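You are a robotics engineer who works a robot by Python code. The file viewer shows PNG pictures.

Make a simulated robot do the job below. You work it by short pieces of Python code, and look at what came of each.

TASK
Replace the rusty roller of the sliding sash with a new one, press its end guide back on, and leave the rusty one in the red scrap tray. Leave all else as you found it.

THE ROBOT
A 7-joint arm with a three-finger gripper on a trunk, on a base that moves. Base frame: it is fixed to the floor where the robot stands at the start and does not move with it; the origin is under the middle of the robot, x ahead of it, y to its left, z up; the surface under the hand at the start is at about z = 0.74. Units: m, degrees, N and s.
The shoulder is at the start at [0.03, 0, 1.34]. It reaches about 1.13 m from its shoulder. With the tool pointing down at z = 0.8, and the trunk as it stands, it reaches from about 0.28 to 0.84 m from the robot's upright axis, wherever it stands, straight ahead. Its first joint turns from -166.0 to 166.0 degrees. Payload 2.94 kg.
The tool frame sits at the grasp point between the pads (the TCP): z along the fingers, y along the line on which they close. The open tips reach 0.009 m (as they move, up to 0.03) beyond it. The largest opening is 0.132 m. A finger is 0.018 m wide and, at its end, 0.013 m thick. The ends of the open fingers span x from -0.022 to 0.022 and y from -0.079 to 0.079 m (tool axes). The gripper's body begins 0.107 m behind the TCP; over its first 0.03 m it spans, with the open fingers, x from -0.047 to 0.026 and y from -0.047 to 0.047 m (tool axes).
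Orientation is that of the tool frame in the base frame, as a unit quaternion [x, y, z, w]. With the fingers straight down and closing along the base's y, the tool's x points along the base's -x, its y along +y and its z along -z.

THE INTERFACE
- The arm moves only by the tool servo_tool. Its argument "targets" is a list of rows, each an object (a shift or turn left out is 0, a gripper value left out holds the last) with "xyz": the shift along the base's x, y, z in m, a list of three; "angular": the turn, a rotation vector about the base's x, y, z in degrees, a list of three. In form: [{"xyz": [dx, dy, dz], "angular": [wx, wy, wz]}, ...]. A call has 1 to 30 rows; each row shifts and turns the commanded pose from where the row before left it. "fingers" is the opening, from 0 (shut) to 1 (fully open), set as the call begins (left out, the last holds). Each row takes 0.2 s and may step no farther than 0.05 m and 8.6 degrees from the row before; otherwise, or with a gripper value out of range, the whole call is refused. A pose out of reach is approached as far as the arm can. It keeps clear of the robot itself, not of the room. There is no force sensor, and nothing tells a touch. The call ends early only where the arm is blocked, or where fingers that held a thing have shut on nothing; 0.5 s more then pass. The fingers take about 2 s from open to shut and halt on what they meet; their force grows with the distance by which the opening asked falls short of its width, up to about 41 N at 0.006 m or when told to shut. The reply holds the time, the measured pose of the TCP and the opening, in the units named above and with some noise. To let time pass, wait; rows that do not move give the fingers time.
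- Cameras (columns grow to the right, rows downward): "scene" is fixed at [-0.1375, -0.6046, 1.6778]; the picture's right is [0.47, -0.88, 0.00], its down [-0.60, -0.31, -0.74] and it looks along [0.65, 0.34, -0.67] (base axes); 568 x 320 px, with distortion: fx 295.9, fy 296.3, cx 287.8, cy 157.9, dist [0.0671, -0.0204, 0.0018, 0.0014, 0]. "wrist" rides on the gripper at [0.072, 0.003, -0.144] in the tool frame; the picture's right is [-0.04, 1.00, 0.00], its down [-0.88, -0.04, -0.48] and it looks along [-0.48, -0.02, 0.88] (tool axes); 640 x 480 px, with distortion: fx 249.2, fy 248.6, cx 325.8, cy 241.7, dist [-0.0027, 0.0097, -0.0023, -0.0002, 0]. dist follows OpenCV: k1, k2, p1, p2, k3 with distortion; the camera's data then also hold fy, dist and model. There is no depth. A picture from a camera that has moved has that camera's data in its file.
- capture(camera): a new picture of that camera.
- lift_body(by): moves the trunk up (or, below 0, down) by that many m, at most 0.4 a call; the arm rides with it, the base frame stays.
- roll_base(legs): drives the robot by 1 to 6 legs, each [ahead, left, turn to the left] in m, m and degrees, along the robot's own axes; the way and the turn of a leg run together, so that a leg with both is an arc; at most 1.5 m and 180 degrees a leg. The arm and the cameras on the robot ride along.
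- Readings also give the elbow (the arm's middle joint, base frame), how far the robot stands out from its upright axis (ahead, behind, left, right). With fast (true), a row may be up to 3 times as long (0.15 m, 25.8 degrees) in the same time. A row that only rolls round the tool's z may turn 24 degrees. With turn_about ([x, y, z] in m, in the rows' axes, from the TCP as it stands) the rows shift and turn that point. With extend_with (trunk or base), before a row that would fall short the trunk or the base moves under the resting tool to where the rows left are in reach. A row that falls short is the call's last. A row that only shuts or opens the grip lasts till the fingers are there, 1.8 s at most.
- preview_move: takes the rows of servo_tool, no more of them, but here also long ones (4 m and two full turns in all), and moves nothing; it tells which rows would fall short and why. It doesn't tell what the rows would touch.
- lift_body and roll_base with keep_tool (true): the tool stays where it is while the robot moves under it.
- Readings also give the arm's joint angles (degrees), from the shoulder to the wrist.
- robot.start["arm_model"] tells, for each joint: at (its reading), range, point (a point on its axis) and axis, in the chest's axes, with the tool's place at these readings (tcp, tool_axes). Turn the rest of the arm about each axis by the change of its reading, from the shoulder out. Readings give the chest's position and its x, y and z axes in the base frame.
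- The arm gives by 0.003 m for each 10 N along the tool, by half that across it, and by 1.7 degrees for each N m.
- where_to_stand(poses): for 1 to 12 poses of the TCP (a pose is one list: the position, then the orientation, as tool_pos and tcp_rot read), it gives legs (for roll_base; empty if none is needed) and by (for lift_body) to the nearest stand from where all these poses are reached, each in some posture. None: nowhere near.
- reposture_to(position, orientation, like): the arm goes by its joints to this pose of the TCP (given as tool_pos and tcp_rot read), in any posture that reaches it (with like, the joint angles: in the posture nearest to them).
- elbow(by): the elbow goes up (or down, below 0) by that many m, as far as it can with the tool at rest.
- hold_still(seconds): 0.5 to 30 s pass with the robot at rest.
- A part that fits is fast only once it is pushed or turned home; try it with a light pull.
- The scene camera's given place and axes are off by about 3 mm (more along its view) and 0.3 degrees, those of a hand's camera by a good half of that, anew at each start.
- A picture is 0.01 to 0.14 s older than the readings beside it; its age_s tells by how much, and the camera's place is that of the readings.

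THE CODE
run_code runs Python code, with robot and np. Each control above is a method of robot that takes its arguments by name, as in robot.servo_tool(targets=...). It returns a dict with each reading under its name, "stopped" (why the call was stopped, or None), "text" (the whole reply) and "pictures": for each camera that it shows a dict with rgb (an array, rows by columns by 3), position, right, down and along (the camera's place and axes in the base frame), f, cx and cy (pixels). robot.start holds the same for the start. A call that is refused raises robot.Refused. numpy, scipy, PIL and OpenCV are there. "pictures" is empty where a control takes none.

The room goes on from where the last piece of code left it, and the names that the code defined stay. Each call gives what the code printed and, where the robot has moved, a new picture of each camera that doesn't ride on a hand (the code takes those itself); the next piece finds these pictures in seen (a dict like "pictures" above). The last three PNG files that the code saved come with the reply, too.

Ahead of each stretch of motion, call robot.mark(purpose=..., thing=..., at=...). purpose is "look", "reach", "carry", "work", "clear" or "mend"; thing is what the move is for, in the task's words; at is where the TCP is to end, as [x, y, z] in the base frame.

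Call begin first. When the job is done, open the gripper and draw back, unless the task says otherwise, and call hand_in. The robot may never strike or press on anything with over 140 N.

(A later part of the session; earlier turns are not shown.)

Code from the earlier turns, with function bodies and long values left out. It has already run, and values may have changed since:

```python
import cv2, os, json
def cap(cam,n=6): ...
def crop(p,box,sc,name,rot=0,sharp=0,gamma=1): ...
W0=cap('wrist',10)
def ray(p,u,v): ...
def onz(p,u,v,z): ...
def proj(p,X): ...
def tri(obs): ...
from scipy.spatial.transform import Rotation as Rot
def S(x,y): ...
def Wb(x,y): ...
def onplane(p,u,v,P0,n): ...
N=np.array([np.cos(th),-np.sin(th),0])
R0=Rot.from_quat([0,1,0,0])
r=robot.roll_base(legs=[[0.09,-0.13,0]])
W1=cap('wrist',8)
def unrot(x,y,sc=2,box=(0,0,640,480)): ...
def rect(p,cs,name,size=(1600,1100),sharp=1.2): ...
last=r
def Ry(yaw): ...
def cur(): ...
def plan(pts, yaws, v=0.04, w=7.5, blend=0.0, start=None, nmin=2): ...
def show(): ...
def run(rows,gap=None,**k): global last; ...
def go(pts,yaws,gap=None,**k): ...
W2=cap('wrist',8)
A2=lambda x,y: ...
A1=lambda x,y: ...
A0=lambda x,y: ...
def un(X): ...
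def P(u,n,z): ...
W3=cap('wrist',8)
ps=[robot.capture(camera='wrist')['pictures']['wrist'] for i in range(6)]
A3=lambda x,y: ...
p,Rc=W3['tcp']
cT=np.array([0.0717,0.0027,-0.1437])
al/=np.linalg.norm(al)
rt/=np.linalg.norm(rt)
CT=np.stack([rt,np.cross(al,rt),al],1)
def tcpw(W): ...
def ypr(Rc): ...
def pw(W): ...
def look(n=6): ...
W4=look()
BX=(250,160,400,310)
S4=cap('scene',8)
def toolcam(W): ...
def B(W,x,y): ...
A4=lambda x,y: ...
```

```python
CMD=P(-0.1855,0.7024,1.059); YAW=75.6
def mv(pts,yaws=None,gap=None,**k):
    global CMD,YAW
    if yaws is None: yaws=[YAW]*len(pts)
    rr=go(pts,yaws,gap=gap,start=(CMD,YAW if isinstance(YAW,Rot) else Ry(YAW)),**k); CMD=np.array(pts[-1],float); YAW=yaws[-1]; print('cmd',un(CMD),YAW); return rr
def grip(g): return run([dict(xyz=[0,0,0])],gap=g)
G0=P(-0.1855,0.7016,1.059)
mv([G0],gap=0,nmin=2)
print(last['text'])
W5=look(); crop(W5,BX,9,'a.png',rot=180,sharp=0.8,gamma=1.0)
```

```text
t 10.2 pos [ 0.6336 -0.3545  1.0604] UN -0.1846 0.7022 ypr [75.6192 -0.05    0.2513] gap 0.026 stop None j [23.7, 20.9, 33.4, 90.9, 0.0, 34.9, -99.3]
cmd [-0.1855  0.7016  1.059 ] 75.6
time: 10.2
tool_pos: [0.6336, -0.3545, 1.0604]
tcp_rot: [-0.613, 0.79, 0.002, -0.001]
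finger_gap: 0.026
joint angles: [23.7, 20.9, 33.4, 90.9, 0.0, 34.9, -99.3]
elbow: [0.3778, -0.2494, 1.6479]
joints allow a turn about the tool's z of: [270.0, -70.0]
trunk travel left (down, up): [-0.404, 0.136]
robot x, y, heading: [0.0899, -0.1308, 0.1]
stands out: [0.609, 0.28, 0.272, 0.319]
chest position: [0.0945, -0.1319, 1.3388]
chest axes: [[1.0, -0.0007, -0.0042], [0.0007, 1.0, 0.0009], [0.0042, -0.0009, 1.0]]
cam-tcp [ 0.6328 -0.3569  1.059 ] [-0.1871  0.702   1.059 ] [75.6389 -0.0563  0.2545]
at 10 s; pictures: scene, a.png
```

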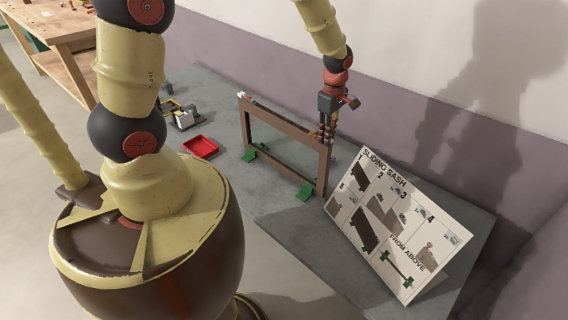

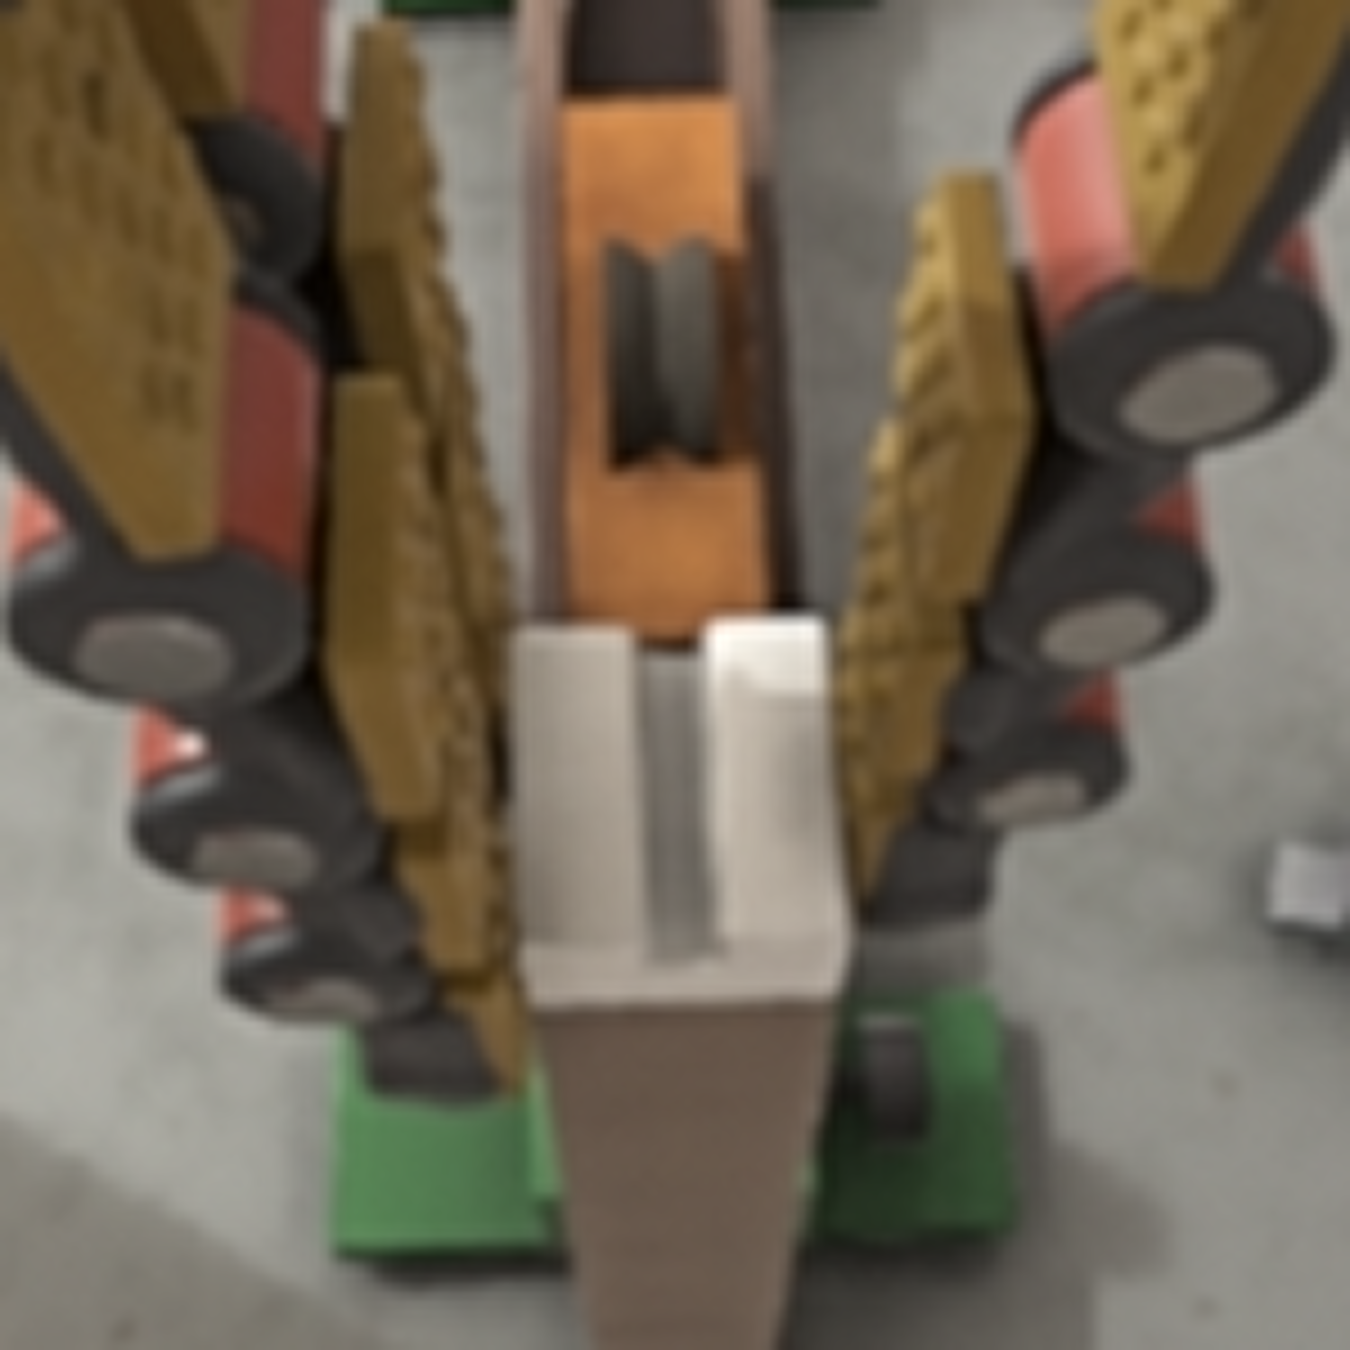

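```python
robot.mark(purpose='work',thing='end guide',at=list(map(float,G0+[0,0,0.035])))
mv([G0+[0,0,0.035]],v=0.006)
W6=look(); crop(W6,BX,9,'a.png',rot=180,sharp=0.8,gamma=1.0)
S6=cap('scene',8); crop(S6,(300,110,350,160),20,'b.png',sharp=0.8)
```

```text
t 11.7 pos [ 0.633  -0.3556  1.0888] UN -0.1858 0.7019 ypr [75.7096 -0.1406  0.1809] gap 0.0 stop stopped in row 7: the held thing left the tool; the commanded pose is now the measured one j [23.7, 18.4, 32.2, 91.8, 0.2, 37.5, -99.6]
cmd [-0.1855  0.7016  1.094 ] 75.6
cam-tcp [ 0.6333 -0.3564  1.0892] [-0.1865  0.7024  1.0892] [75.7593 -0.1879  0.0327]
at 12 s; pictures: scene, a.png, b.png
```

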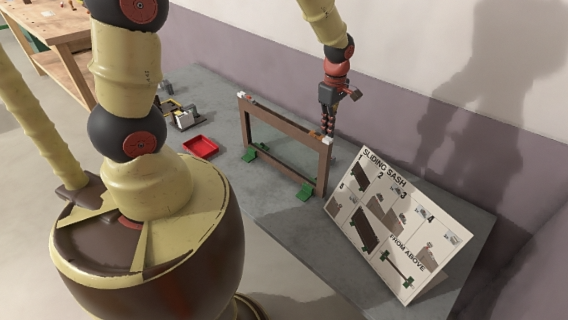

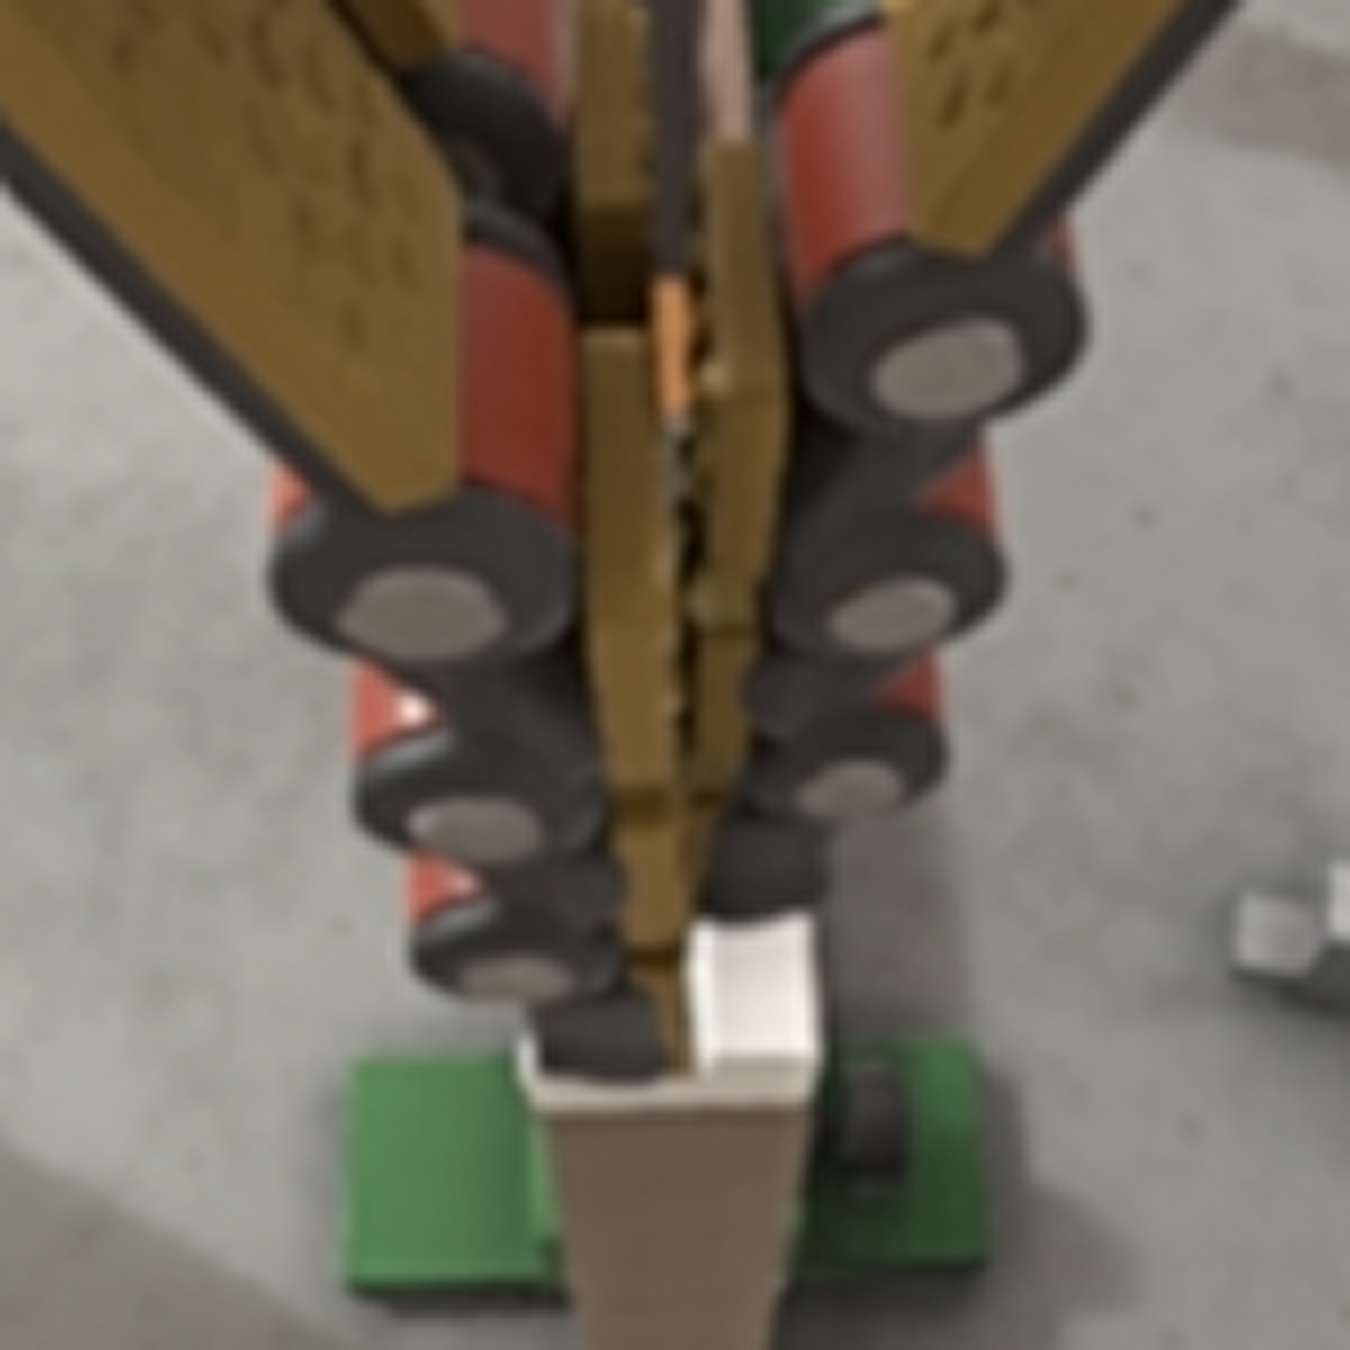

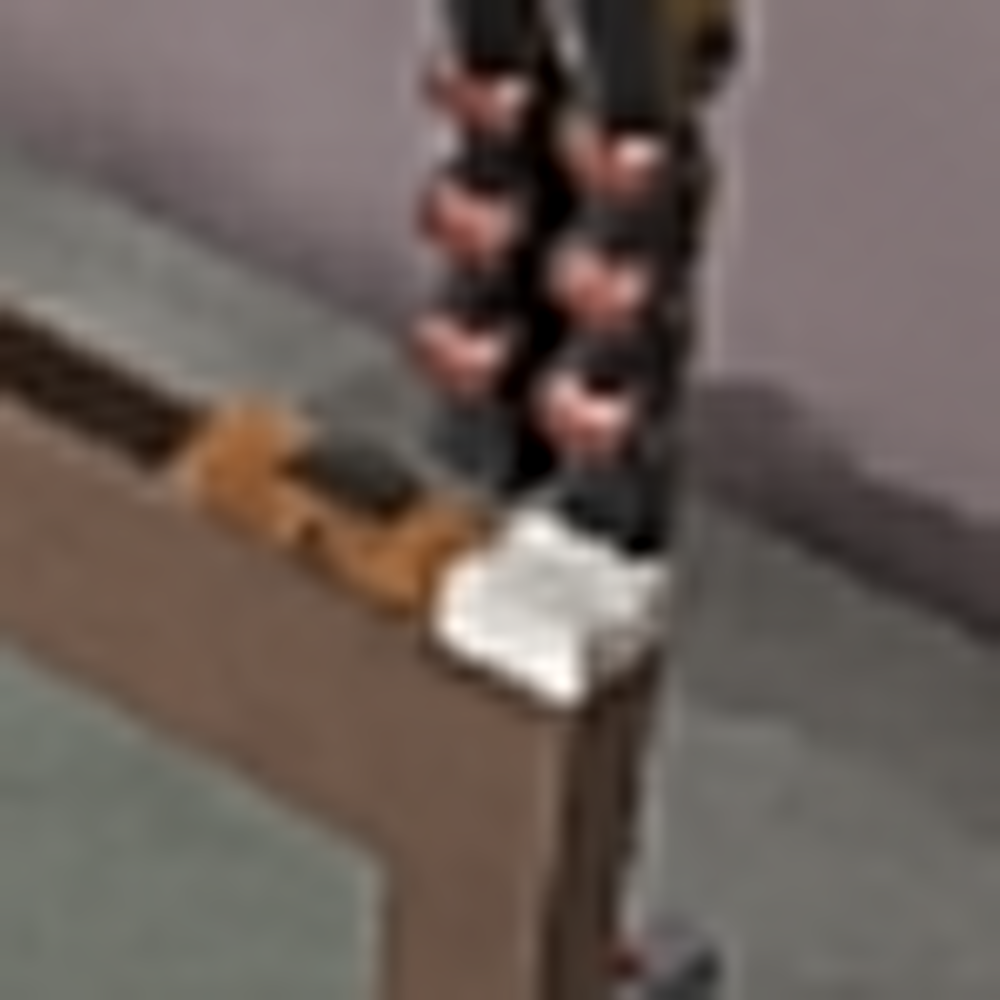

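```python
print(last['text'])
def atx(o,x):
    p,d=ray(*o); return p+d*(x-p[0])/d[0]
def aty(o,y):
    p,d=ray(*o); return p+d*(y-p[1])/d[1]
T=toolcam(W0)
near={0.132:unrot(430,573),0.0999:unrot(487,582),0.0482:unrot(380,1100,9,BX),0.026:unrot(522,1092,9,BX),0:unrot(688,1072,9,BX)}
thumb={0.132:unrot(829,520),0.0999:unrot(770,536),0.0482:unrot(975,920,9,BX),0.026:unrot(855,922,9,BX)}
for g,uv in near.items(): print('near',g,atx((T,*uv),0.022),aty((T,*uv),g/2))
for g,uv in thumb.items(): print('thumb',g,atx((T,*uv),0.009),aty((T,*uv),-g/2))
SS=lambda x,y:(300+(x+.5)/20-.5,110+(y+.5)/20-.5)
print('guide FRB',un(onplane(S6,*SS(582,705),P(0,0.6895,0),N)),'FLB',un(onplane(S6,*SS(435,630),P(0,0.6895,0),N)),'FLT',un(onplane(S6,*SS(440,572),P(0,0.6895,0),N)))
print('tip',un(onplane(S4,*SS(545,775),P(0,0.7024-0.037,0),N)))
crop(W1,(380,170,480,250),12,'a.png',rot=180,sharp=0.8,gamma=0.8)
crop(W1,(160,200,260,280),12,'b.png',rot=180,sharp=0.8,gamma=0.8)
crop(W5,(290,175,370,255),15,'c.png',rot=180,sharp=0.8,gamma=0.8)
```

```text
time: 11.7
tool_pos: [0.633, -0.3556, 1.0888]
tcp_rot: [-0.614, 0.79, 0.002, 0.0]
finger_gap: 0.0
joint angles: [23.7, 18.4, 32.2, 91.8, 0.2, 37.5, -99.6]
elbow: [0.3658, -0.2392, 1.6621]
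joints allow a turn about the tool's z of: [270.0, -70.0]
trunk travel left (down, up): [-0.404, 0.136]
robot x, y, heading: [0.0899, -0.1308, 0.1]
stands out: [0.608, 0.28, 0.272, 0.318]
chest position: [0.0947, -0.1317, 1.3388]
chest axes: [[1.0, -0.0007, -0.0043], [0.0007, 1.0, 0.0007], [0.0043, -0.0007, 1.0]]
stopped in row 7: the held thing left the tool; the commanded pose is now the measured one
near 0.132 [0.022  0.0623 0.0075] [0.0189 0.066  0.017 ]
near 0.0999 [0.022  0.0475 0.0196] [0.0193 0.05   0.0284]
near 0.0482 [0.022  0.0226 0.0259] [0.0182 0.0241 0.039 ]
near 0.026 [0.022  0.0116 0.0255] [0.0144 0.013  0.0512]
near 0 [ 0.022  -0.0011  0.0221] [ 0.0363  0.     -0.0255]
thumb 0.132 [ 0.009  -0.067   0.0093] [ 0.0099 -0.066   0.0071]
thumb 0.0999 [ 0.009  -0.0505  0.022 ] [ 0.0096 -0.05    0.0204]
thumb 0.0482 [ 0.009  -0.0249  0.0271] [ 0.0108 -0.0241  0.0222]
thumb 0.026 [ 0.009  -0.0152  0.0264] [ 0.0166 -0.013   0.0059]
guide FRB [-0.1981  0.6895  1.0287] FLB [-0.1667  0.6895  1.0281] FLT [-0.1665  0.6895  1.0408]
tip [-0.2077  0.6654  1.0337]
at 12 s; pictures: a.png, b.png, c.png
```

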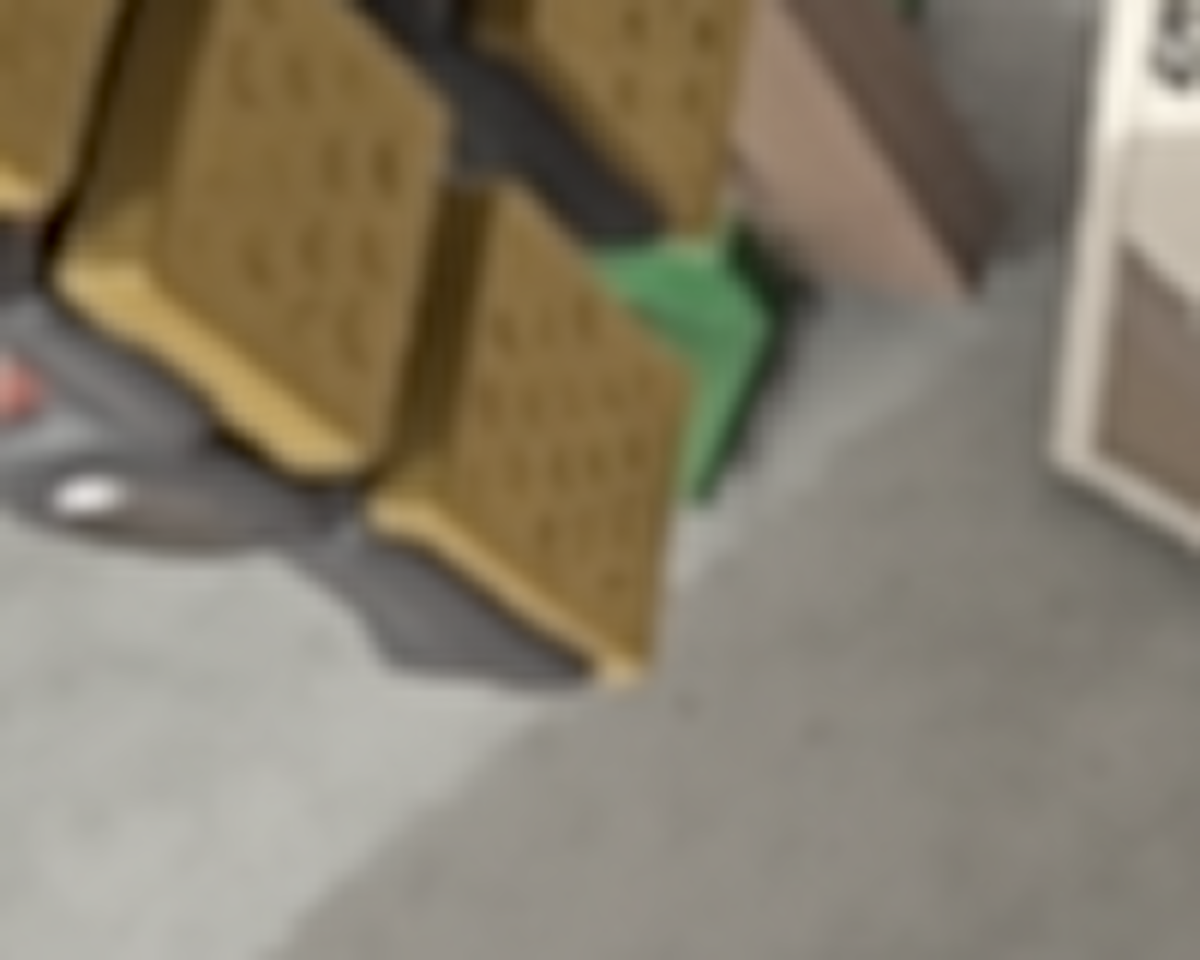

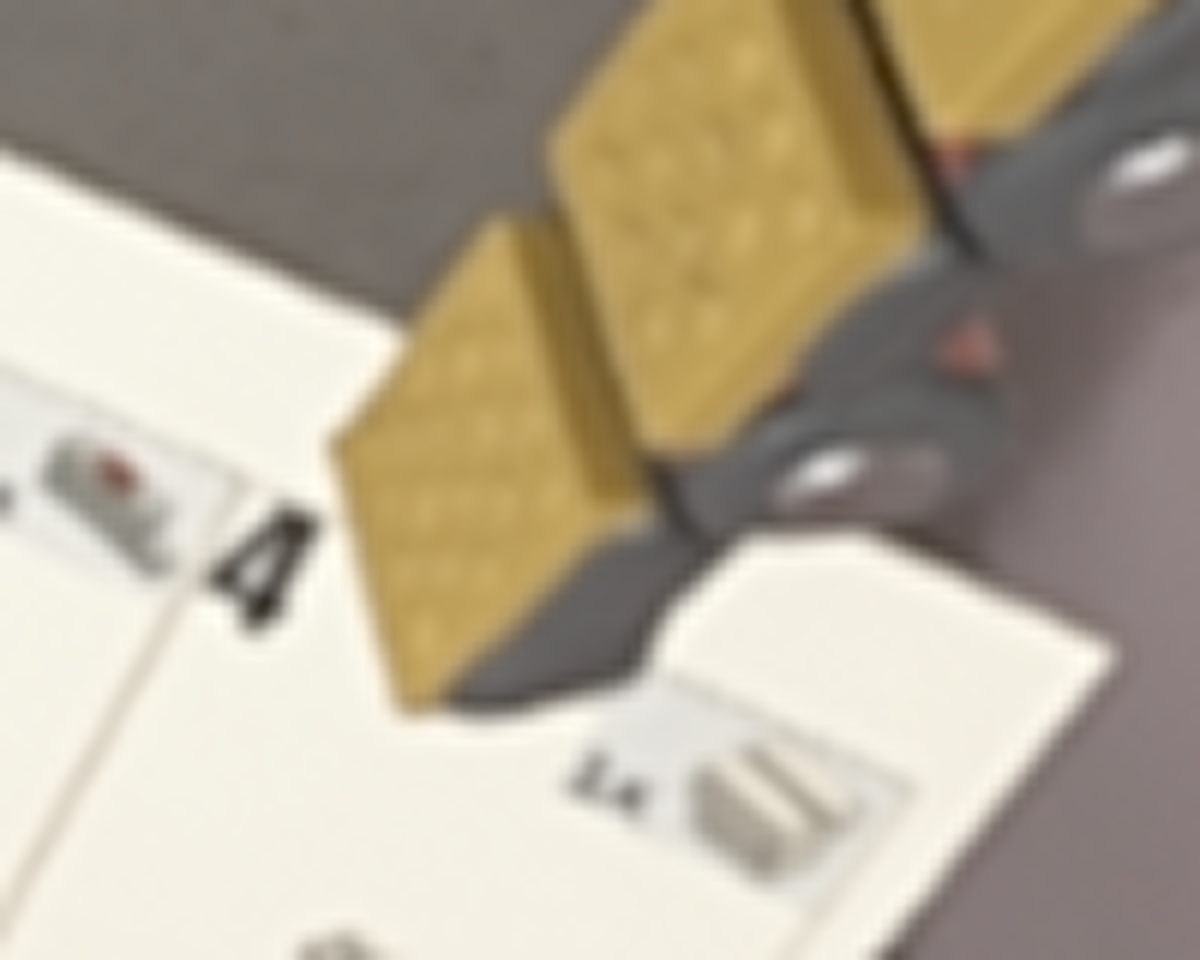

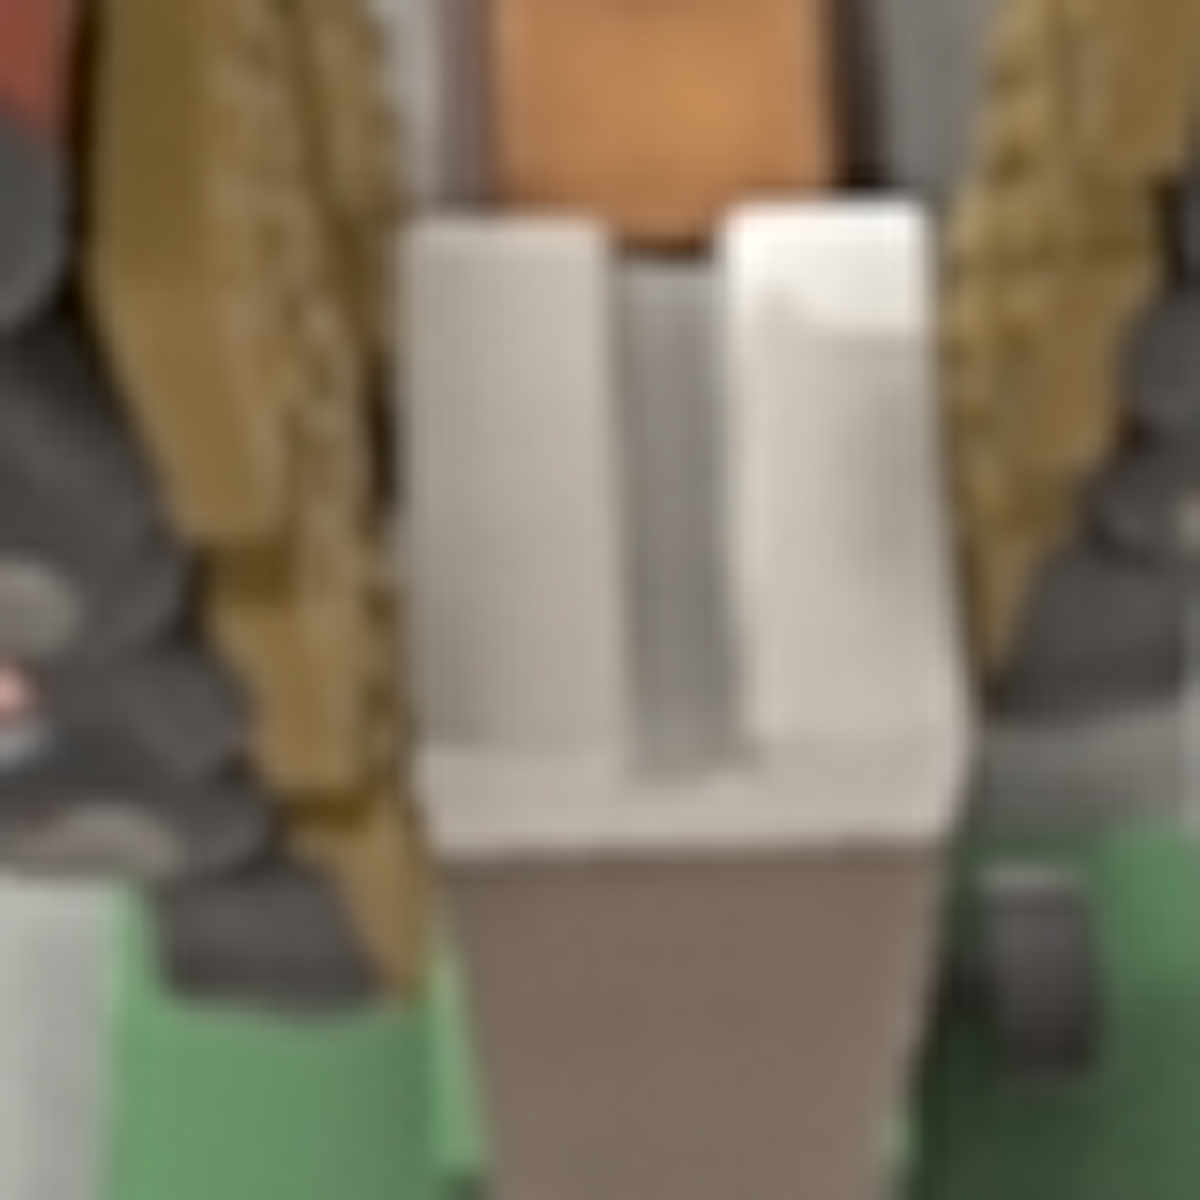

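```python
CMD=P(-0.1855,0.7016,1.089)
G0=P(-0.1855,0.7016,1.0535)
robot.mark(purpose='mend',thing='end guide',at=list(map(float,G0)))
grip(0.042)
mv([G0],v=0.015)
W7=look(); crop(W7,BX,9,'a.png',rot=180,sharp=0.8,gamma=1.0)
S7=cap('scene',8); crop(S7,(300,110,350,160),20,'b.png',sharp=0.8)
```

```text
t 12.9 pos [ 0.6333 -0.3547  1.0881] UN -0.1848 0.7019 ypr [75.7798 -0.1207  0.3418] gap 0.0427 stop None j [23.7, 18.6, 32.1, 91.6, 0.2, 37.9, -99.6]
t 14.4 pos [ 0.6325 -0.3547  1.0529] UN -0.185 0.7012 ypr [75.7798 -0.1207  0.3418] gap 0.0427 stop None j [23.7, 21.4, 33.6, 90.6, 0.3, 34.5, -99.7]
cmd [-0.1855  0.7016  1.0535] 75.6
cam-tcp [ 0.6343 -0.3558  1.0539] [-0.1857  0.7032  1.0539] [75.6918 -0.0957  0.2445]
at 14 s; pictures: scene, a.png, b.png
```

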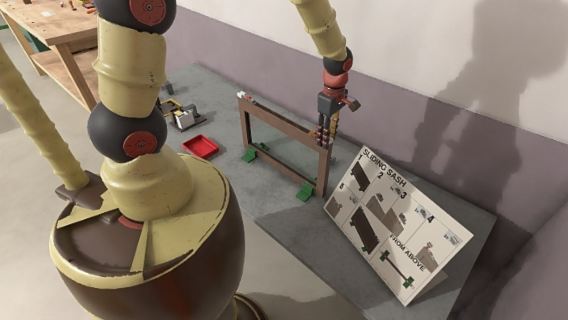

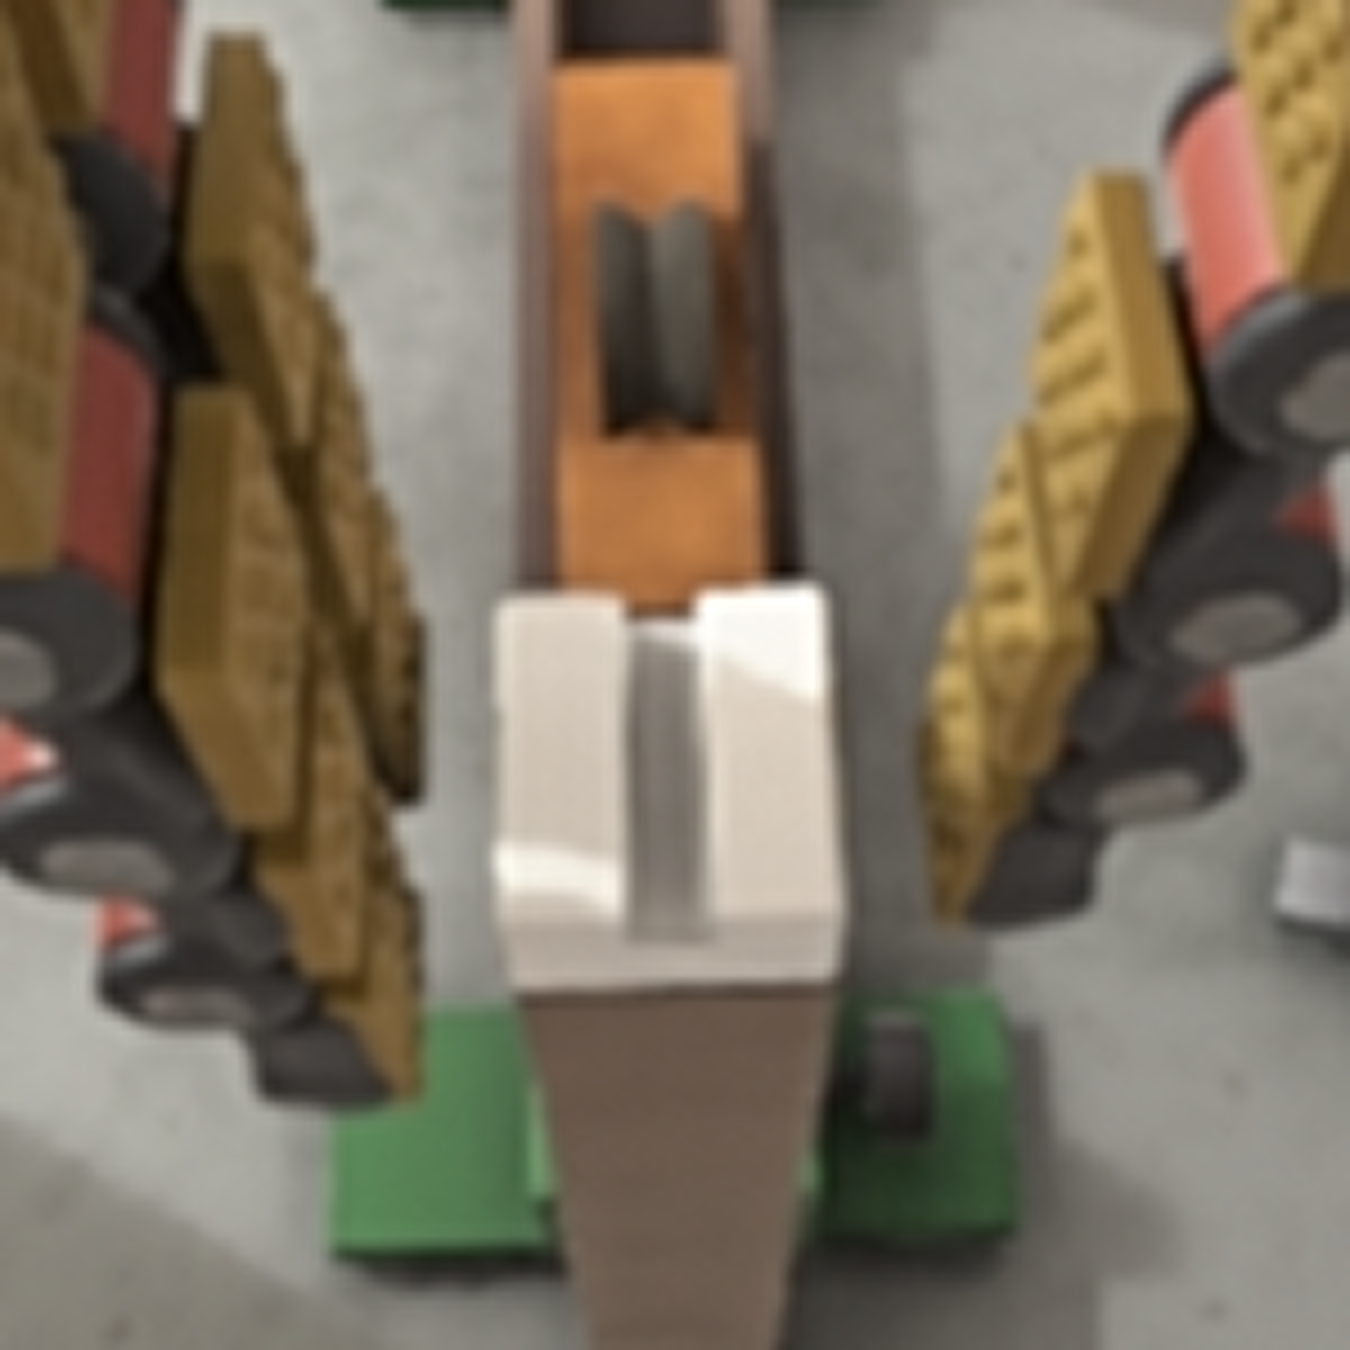

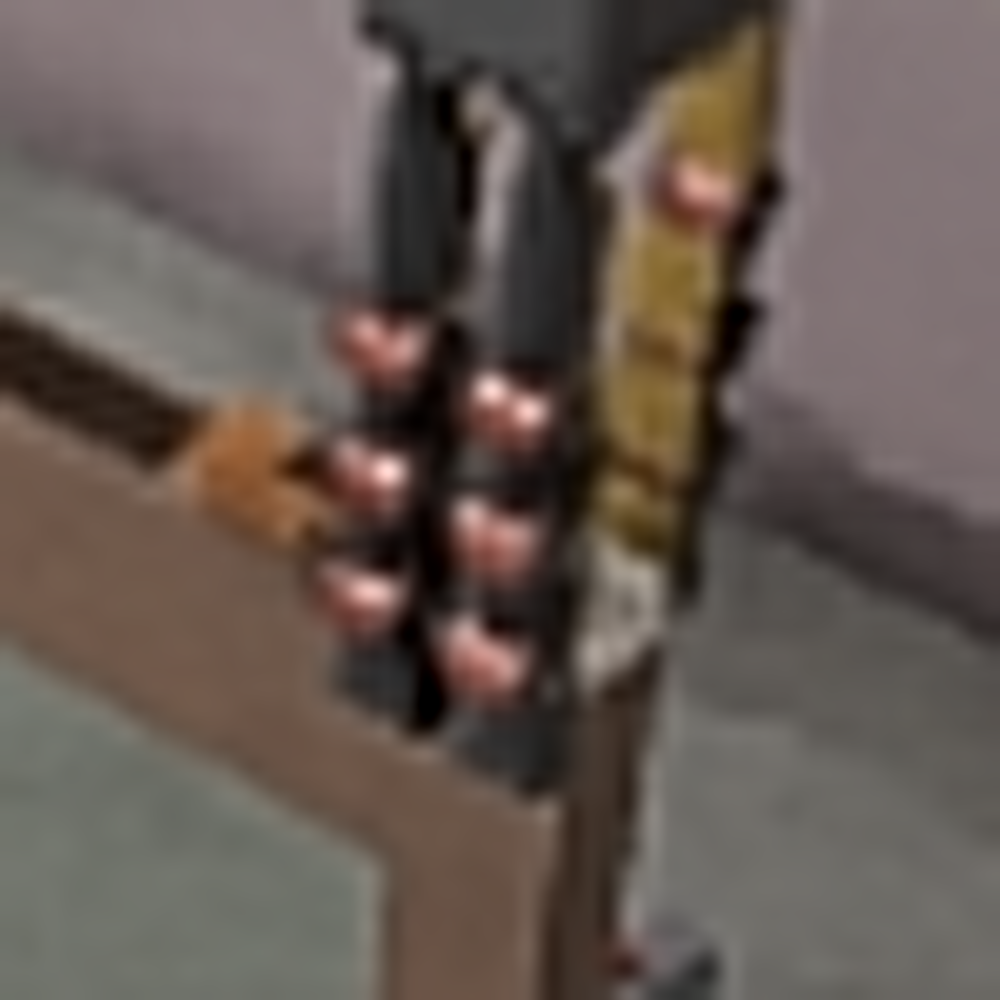

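```python
grip(0)
last=robot.hold_still(seconds=0.6); show()
W8=look(); crop(W8,BX,9,'a.png',rot=180,sharp=0.8,gamma=1.0)
S8=cap('scene',8); crop(S8,(300,110,350,160),20,'b.png',sharp=0.8)
```

```text
t 15.6 pos [ 0.6322 -0.3544  1.0527] UN -0.1848 0.7008 ypr [75.4581 -0.0992  0.5027] gap 0.0261 stop None j [23.7, 21.4, 33.7, 90.6, 0.0, 34.5, -99.2]
t 16.2 pos [ 0.6322 -0.3544  1.0527] UN -0.1848 0.7008 ypr [75.4581 -0.0992  0.5027] gap 0.0261 stop None j [23.7, 21.4, 33.7, 90.6, 0.0, 34.5, -99.2]
cam-tcp [ 0.6331 -0.3554  1.0526] [-0.1856  0.7019  1.0526] [75.4212  0.0709  0.2553]
at 16 s; pictures: scene, a.png, b.png
```

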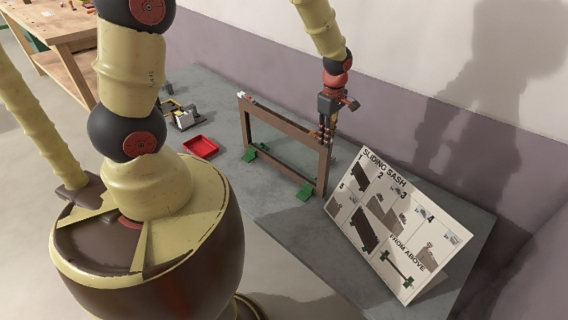

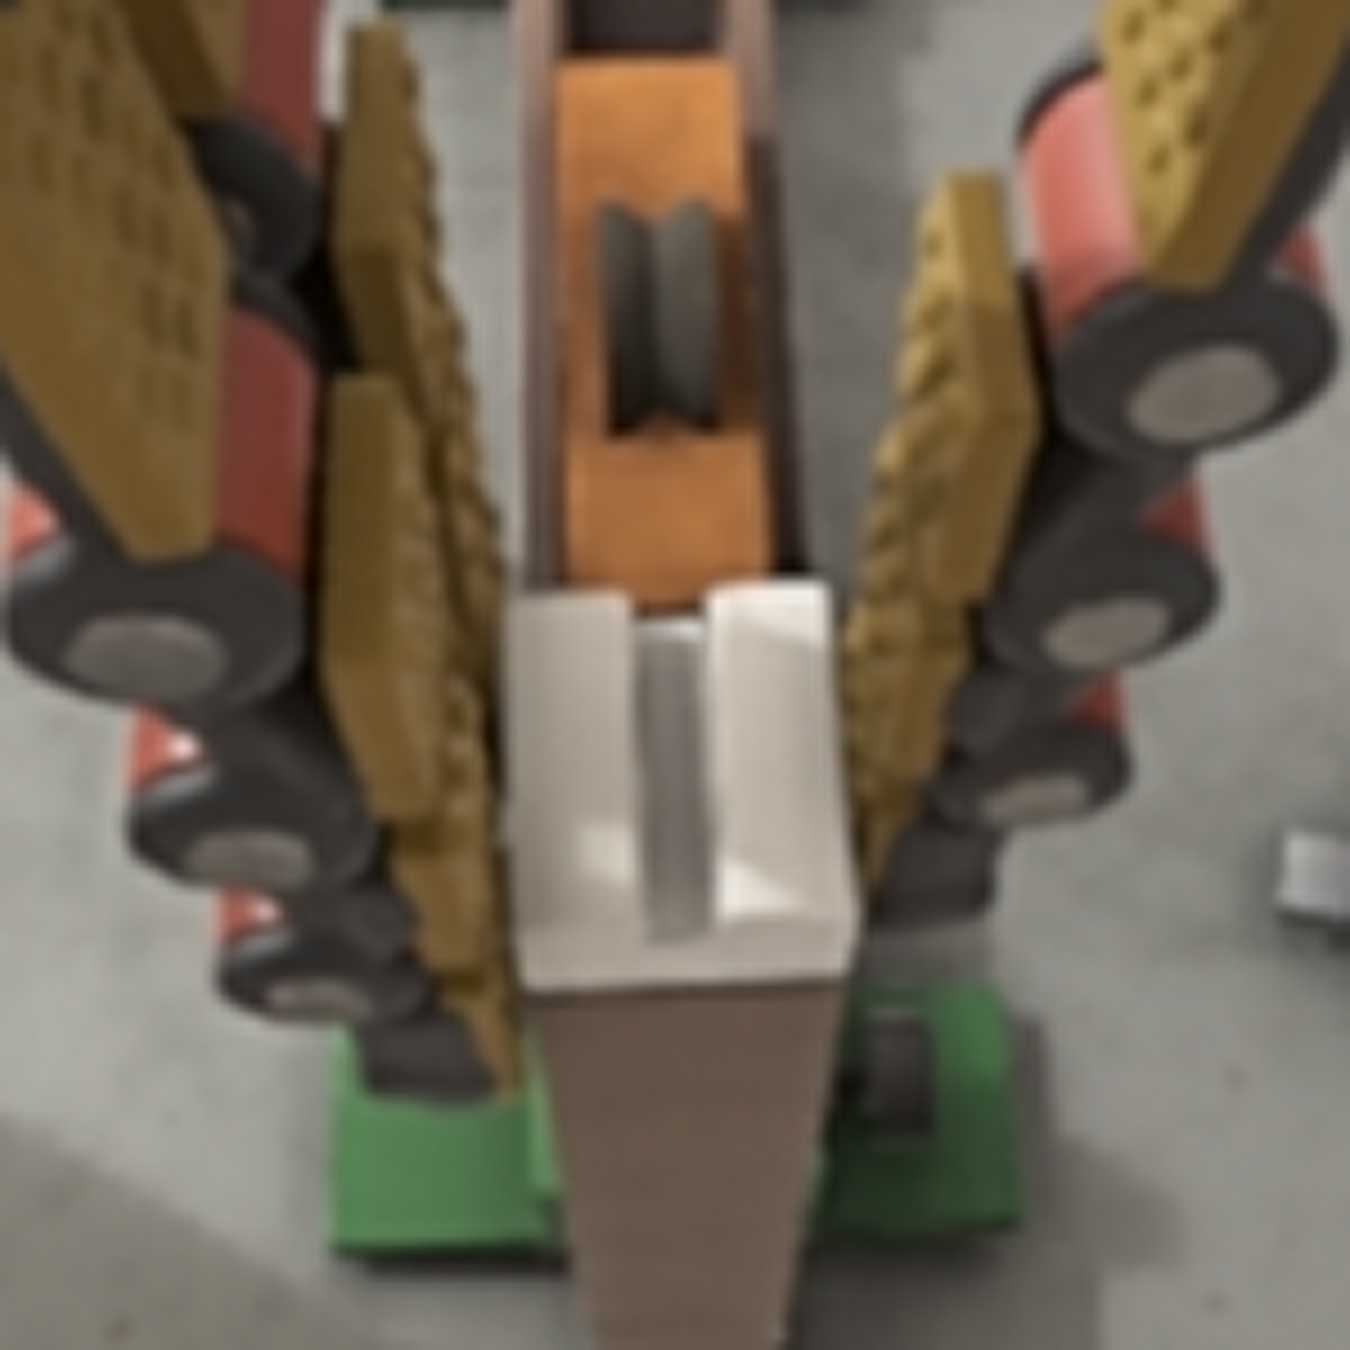

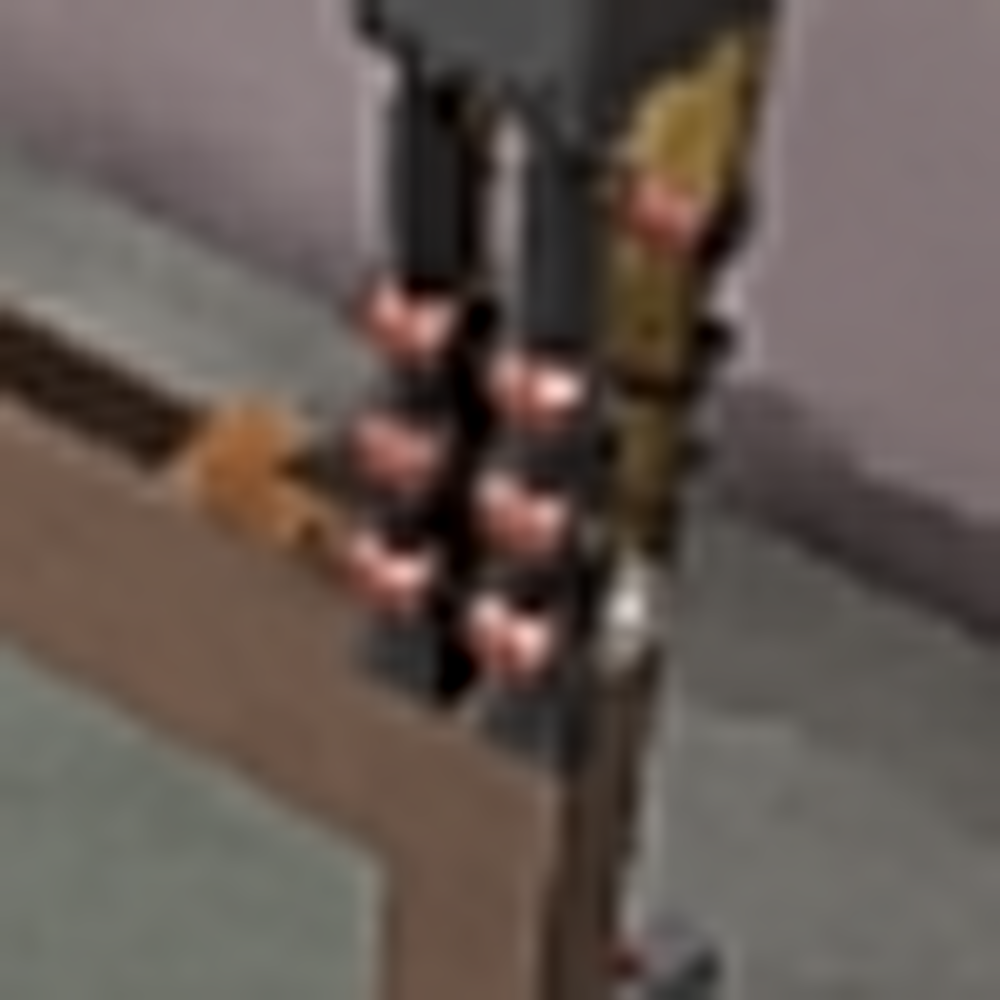

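```python
robot.mark(purpose='work',thing='end guide',at=list(map(float,G0+[0,0,0.035])))
mv([G0+[0,0,0.008]],v=0.002)
W9=look(); crop(W9,BX,9,'a.png',rot=180,sharp=0.8,gamma=1.0)
def shift(Wa,Wb_,x0,y0,x1,y1,box=BX,sc=9,m=12):
    u1,v1=unrot(x0,y0,sc,box);u0,v0=unrot(x1,y1,sc,box);u0,v0,u1,v1=map(int,(u0,v0,u1,v1));k=8
    g=lambda W:cv2.resize(W['rgb'].astype(np.float32),None,fx=k,fy=k,interpolation=cv2.INTER_CUBIC)
    a=g(Wa)[v0*k:v1*k,u0*k:u1*k];b=g(Wb_)[(v0-m)*k:(v1+m)*k,(u0-m)*k:(u1+m)*k]
    res=cv2.matchTemplate(b,a,cv2.TM_CCOEFF_NORMED);_,mx,_,l=cv2.minMaxLoc(res)
    return l[0]/k-m,l[1]/k-m,round(mx,3)
print('guide far edge',shift(W8,W9,570,540,770,680),'roller far',shift(W8,W9,540,10,760,120),'wheel',shift(W8,W9,570,170,760,470))
```

```text
t 17.7 pos [ 0.6322 -0.3544  1.0527] UN -0.1848 0.7008 ypr [75.3674 -0.0989  0.5031] gap 0.0261 stop None j [23.6, 20.9, 33.8, 91.1, 0.0, 34.2, -99.1]
cmd [-0.1855  0.7016  1.0615] 75.6
cam-tcp [ 0.6331 -0.3554  1.0526] [-0.1856  0.7019  1.0526] [75.3251  0.0554  0.2743]
guide far edge (0.0, 0.0, 0.999) roller far (0.125, 0.0, 0.998) wheel (0.125, 0.0, 0.999)
at 18 s; pictures: scene, a.png
```

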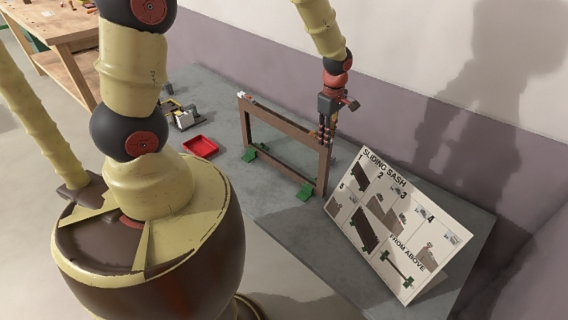

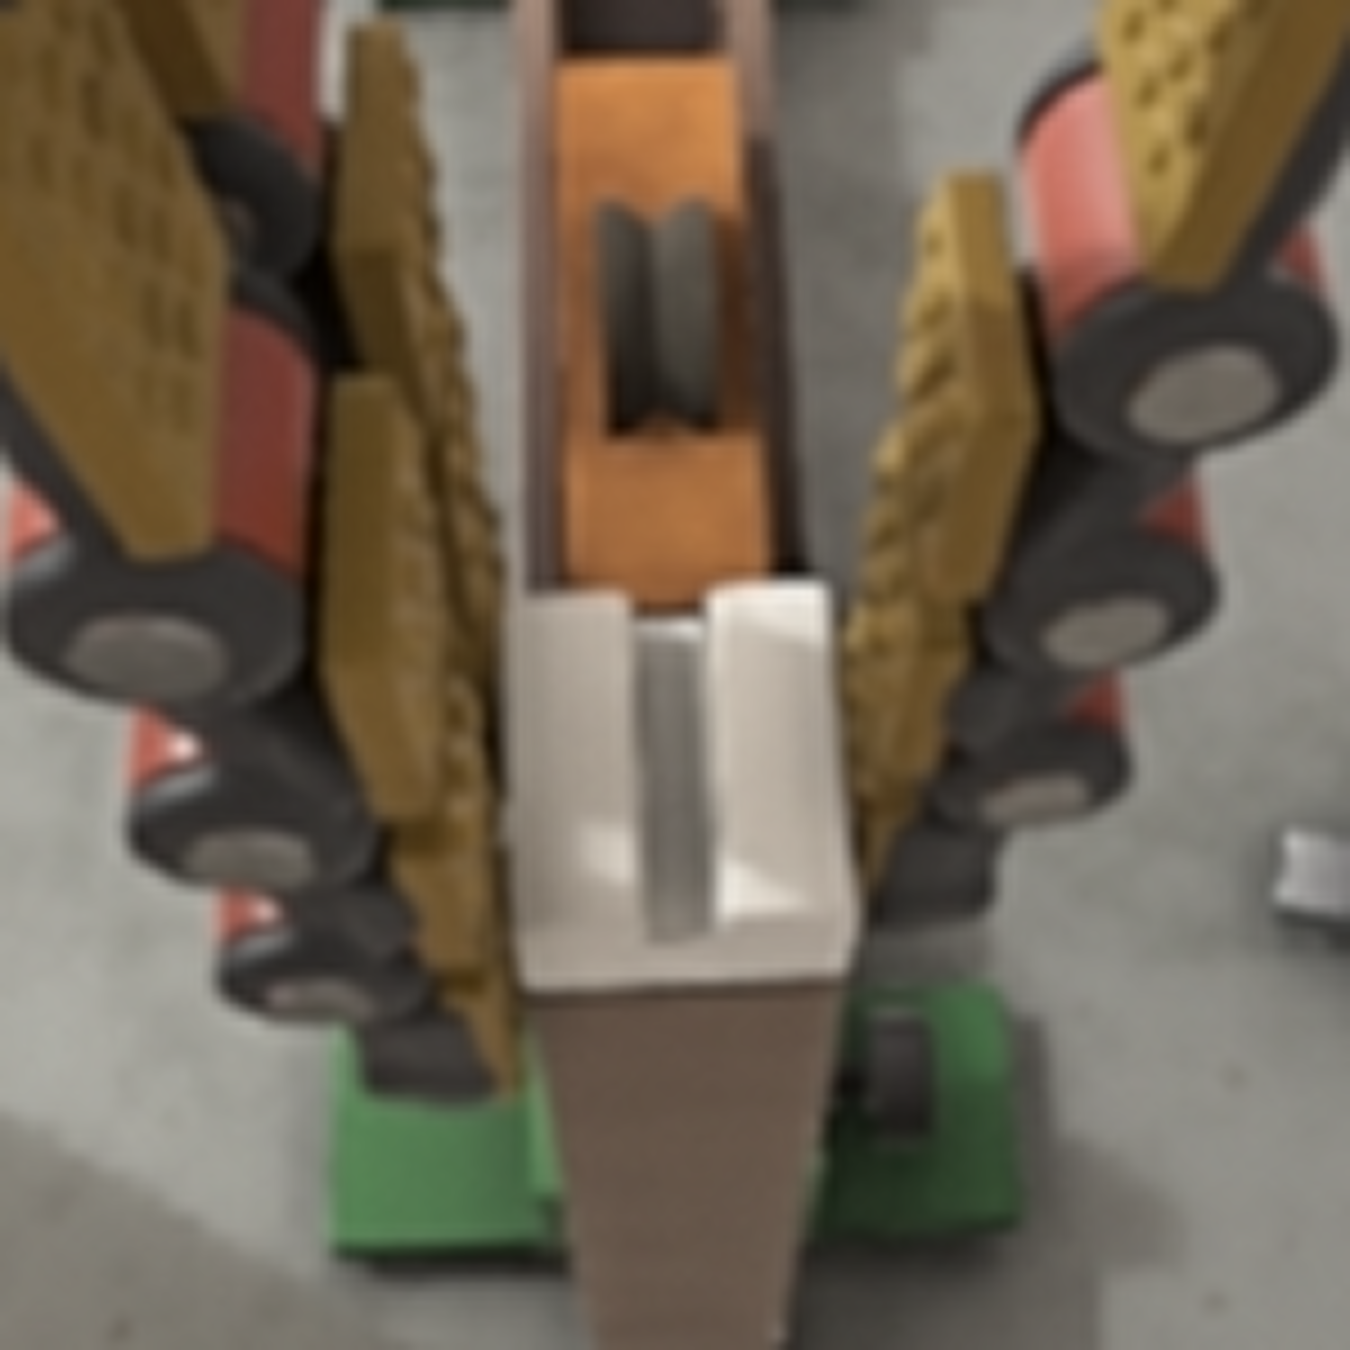

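```python
print(last['text'])
mv([G0+[0,0,0.013]],v=0.002)
print(last['text'])
W10=look(); crop(W10,BX,9,'a.png',rot=180,sharp=0.8,gamma=1.0)
print('guide far edge',shift(W8,W10,570,540,770,680),'roller far',shift(W8,W10,540,10,760,120),'wheel',shift(W8,W10,570,170,760,470))
```

```text
time: 17.7
tool_pos: [0.6322, -0.3544, 1.0527]
tcp_rot: [-0.611, 0.791, 0.004, -0.002]
finger_gap: 0.0261
joint angles: [23.6, 20.9, 33.8, 91.1, 0.0, 34.2, -99.1]
elbow: [0.3809, -0.249, 1.6465]
joints allow a turn about the tool's z of: [270.0, -70.0]
trunk travel left (down, up): [-0.404, 0.136]
robot x, y, heading: [0.0899, -0.1308, 0.1]
stands out: [0.609, 0.28, 0.27, 0.318]
chest position: [0.0989, -0.1333, 1.3385]
chest axes: [[1.0, -0.0007, -0.0066], [0.0007, 1.0, 0.0017], [0.0066, -0.0017, 1.0]]
t 18.8 pos [ 0.6322 -0.3544  1.0527] UN -0.1848 0.7008 ypr [75.3674 -0.0989  0.5031] gap 0.0261 stop None j [23.7, 20.5, 33.9, 91.5, 0.1, 34.0, -99.2]
cmd [-0.1855  0.7016  1.0665] 75.6
time: 18.8
tool_pos: [0.6322, -0.3544, 1.0527]
tcp_rot: [-0.611, 0.791, 0.004, -0.002]
finger_gap: 0.0261
joint angles: [23.7, 20.5, 33.9, 91.5, 0.1, 34.0, -99.2]
elbow: [0.3799, -0.2471, 1.6479]
joints allow a turn about the tool's z of: [270.0, -70.0]
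trunk travel left (down, up): [-0.404, 0.136]
robot x, y, heading: [0.0899, -0.1308, 0.1]
stands out: [0.609, 0.28, 0.27, 0.318]
chest position: [0.1013, -0.1336, 1.3392]
chest axes: [[1.0, -0.0005, -0.0087], [0.0006, 1.0, 0.002], [0.0087, -0.002, 1.0]]
cam-tcp [ 0.633  -0.3554  1.0527] [-0.1856  0.7019  1.0527] [75.2816  0.0092  0.2831]
guide far edge (0.0, 0.0, 0.999) roller far (0.25, -0.125, 0.996) wheel (0.125, 0.0, 0.999)
at 19 s; pictures: scene, a.png
```

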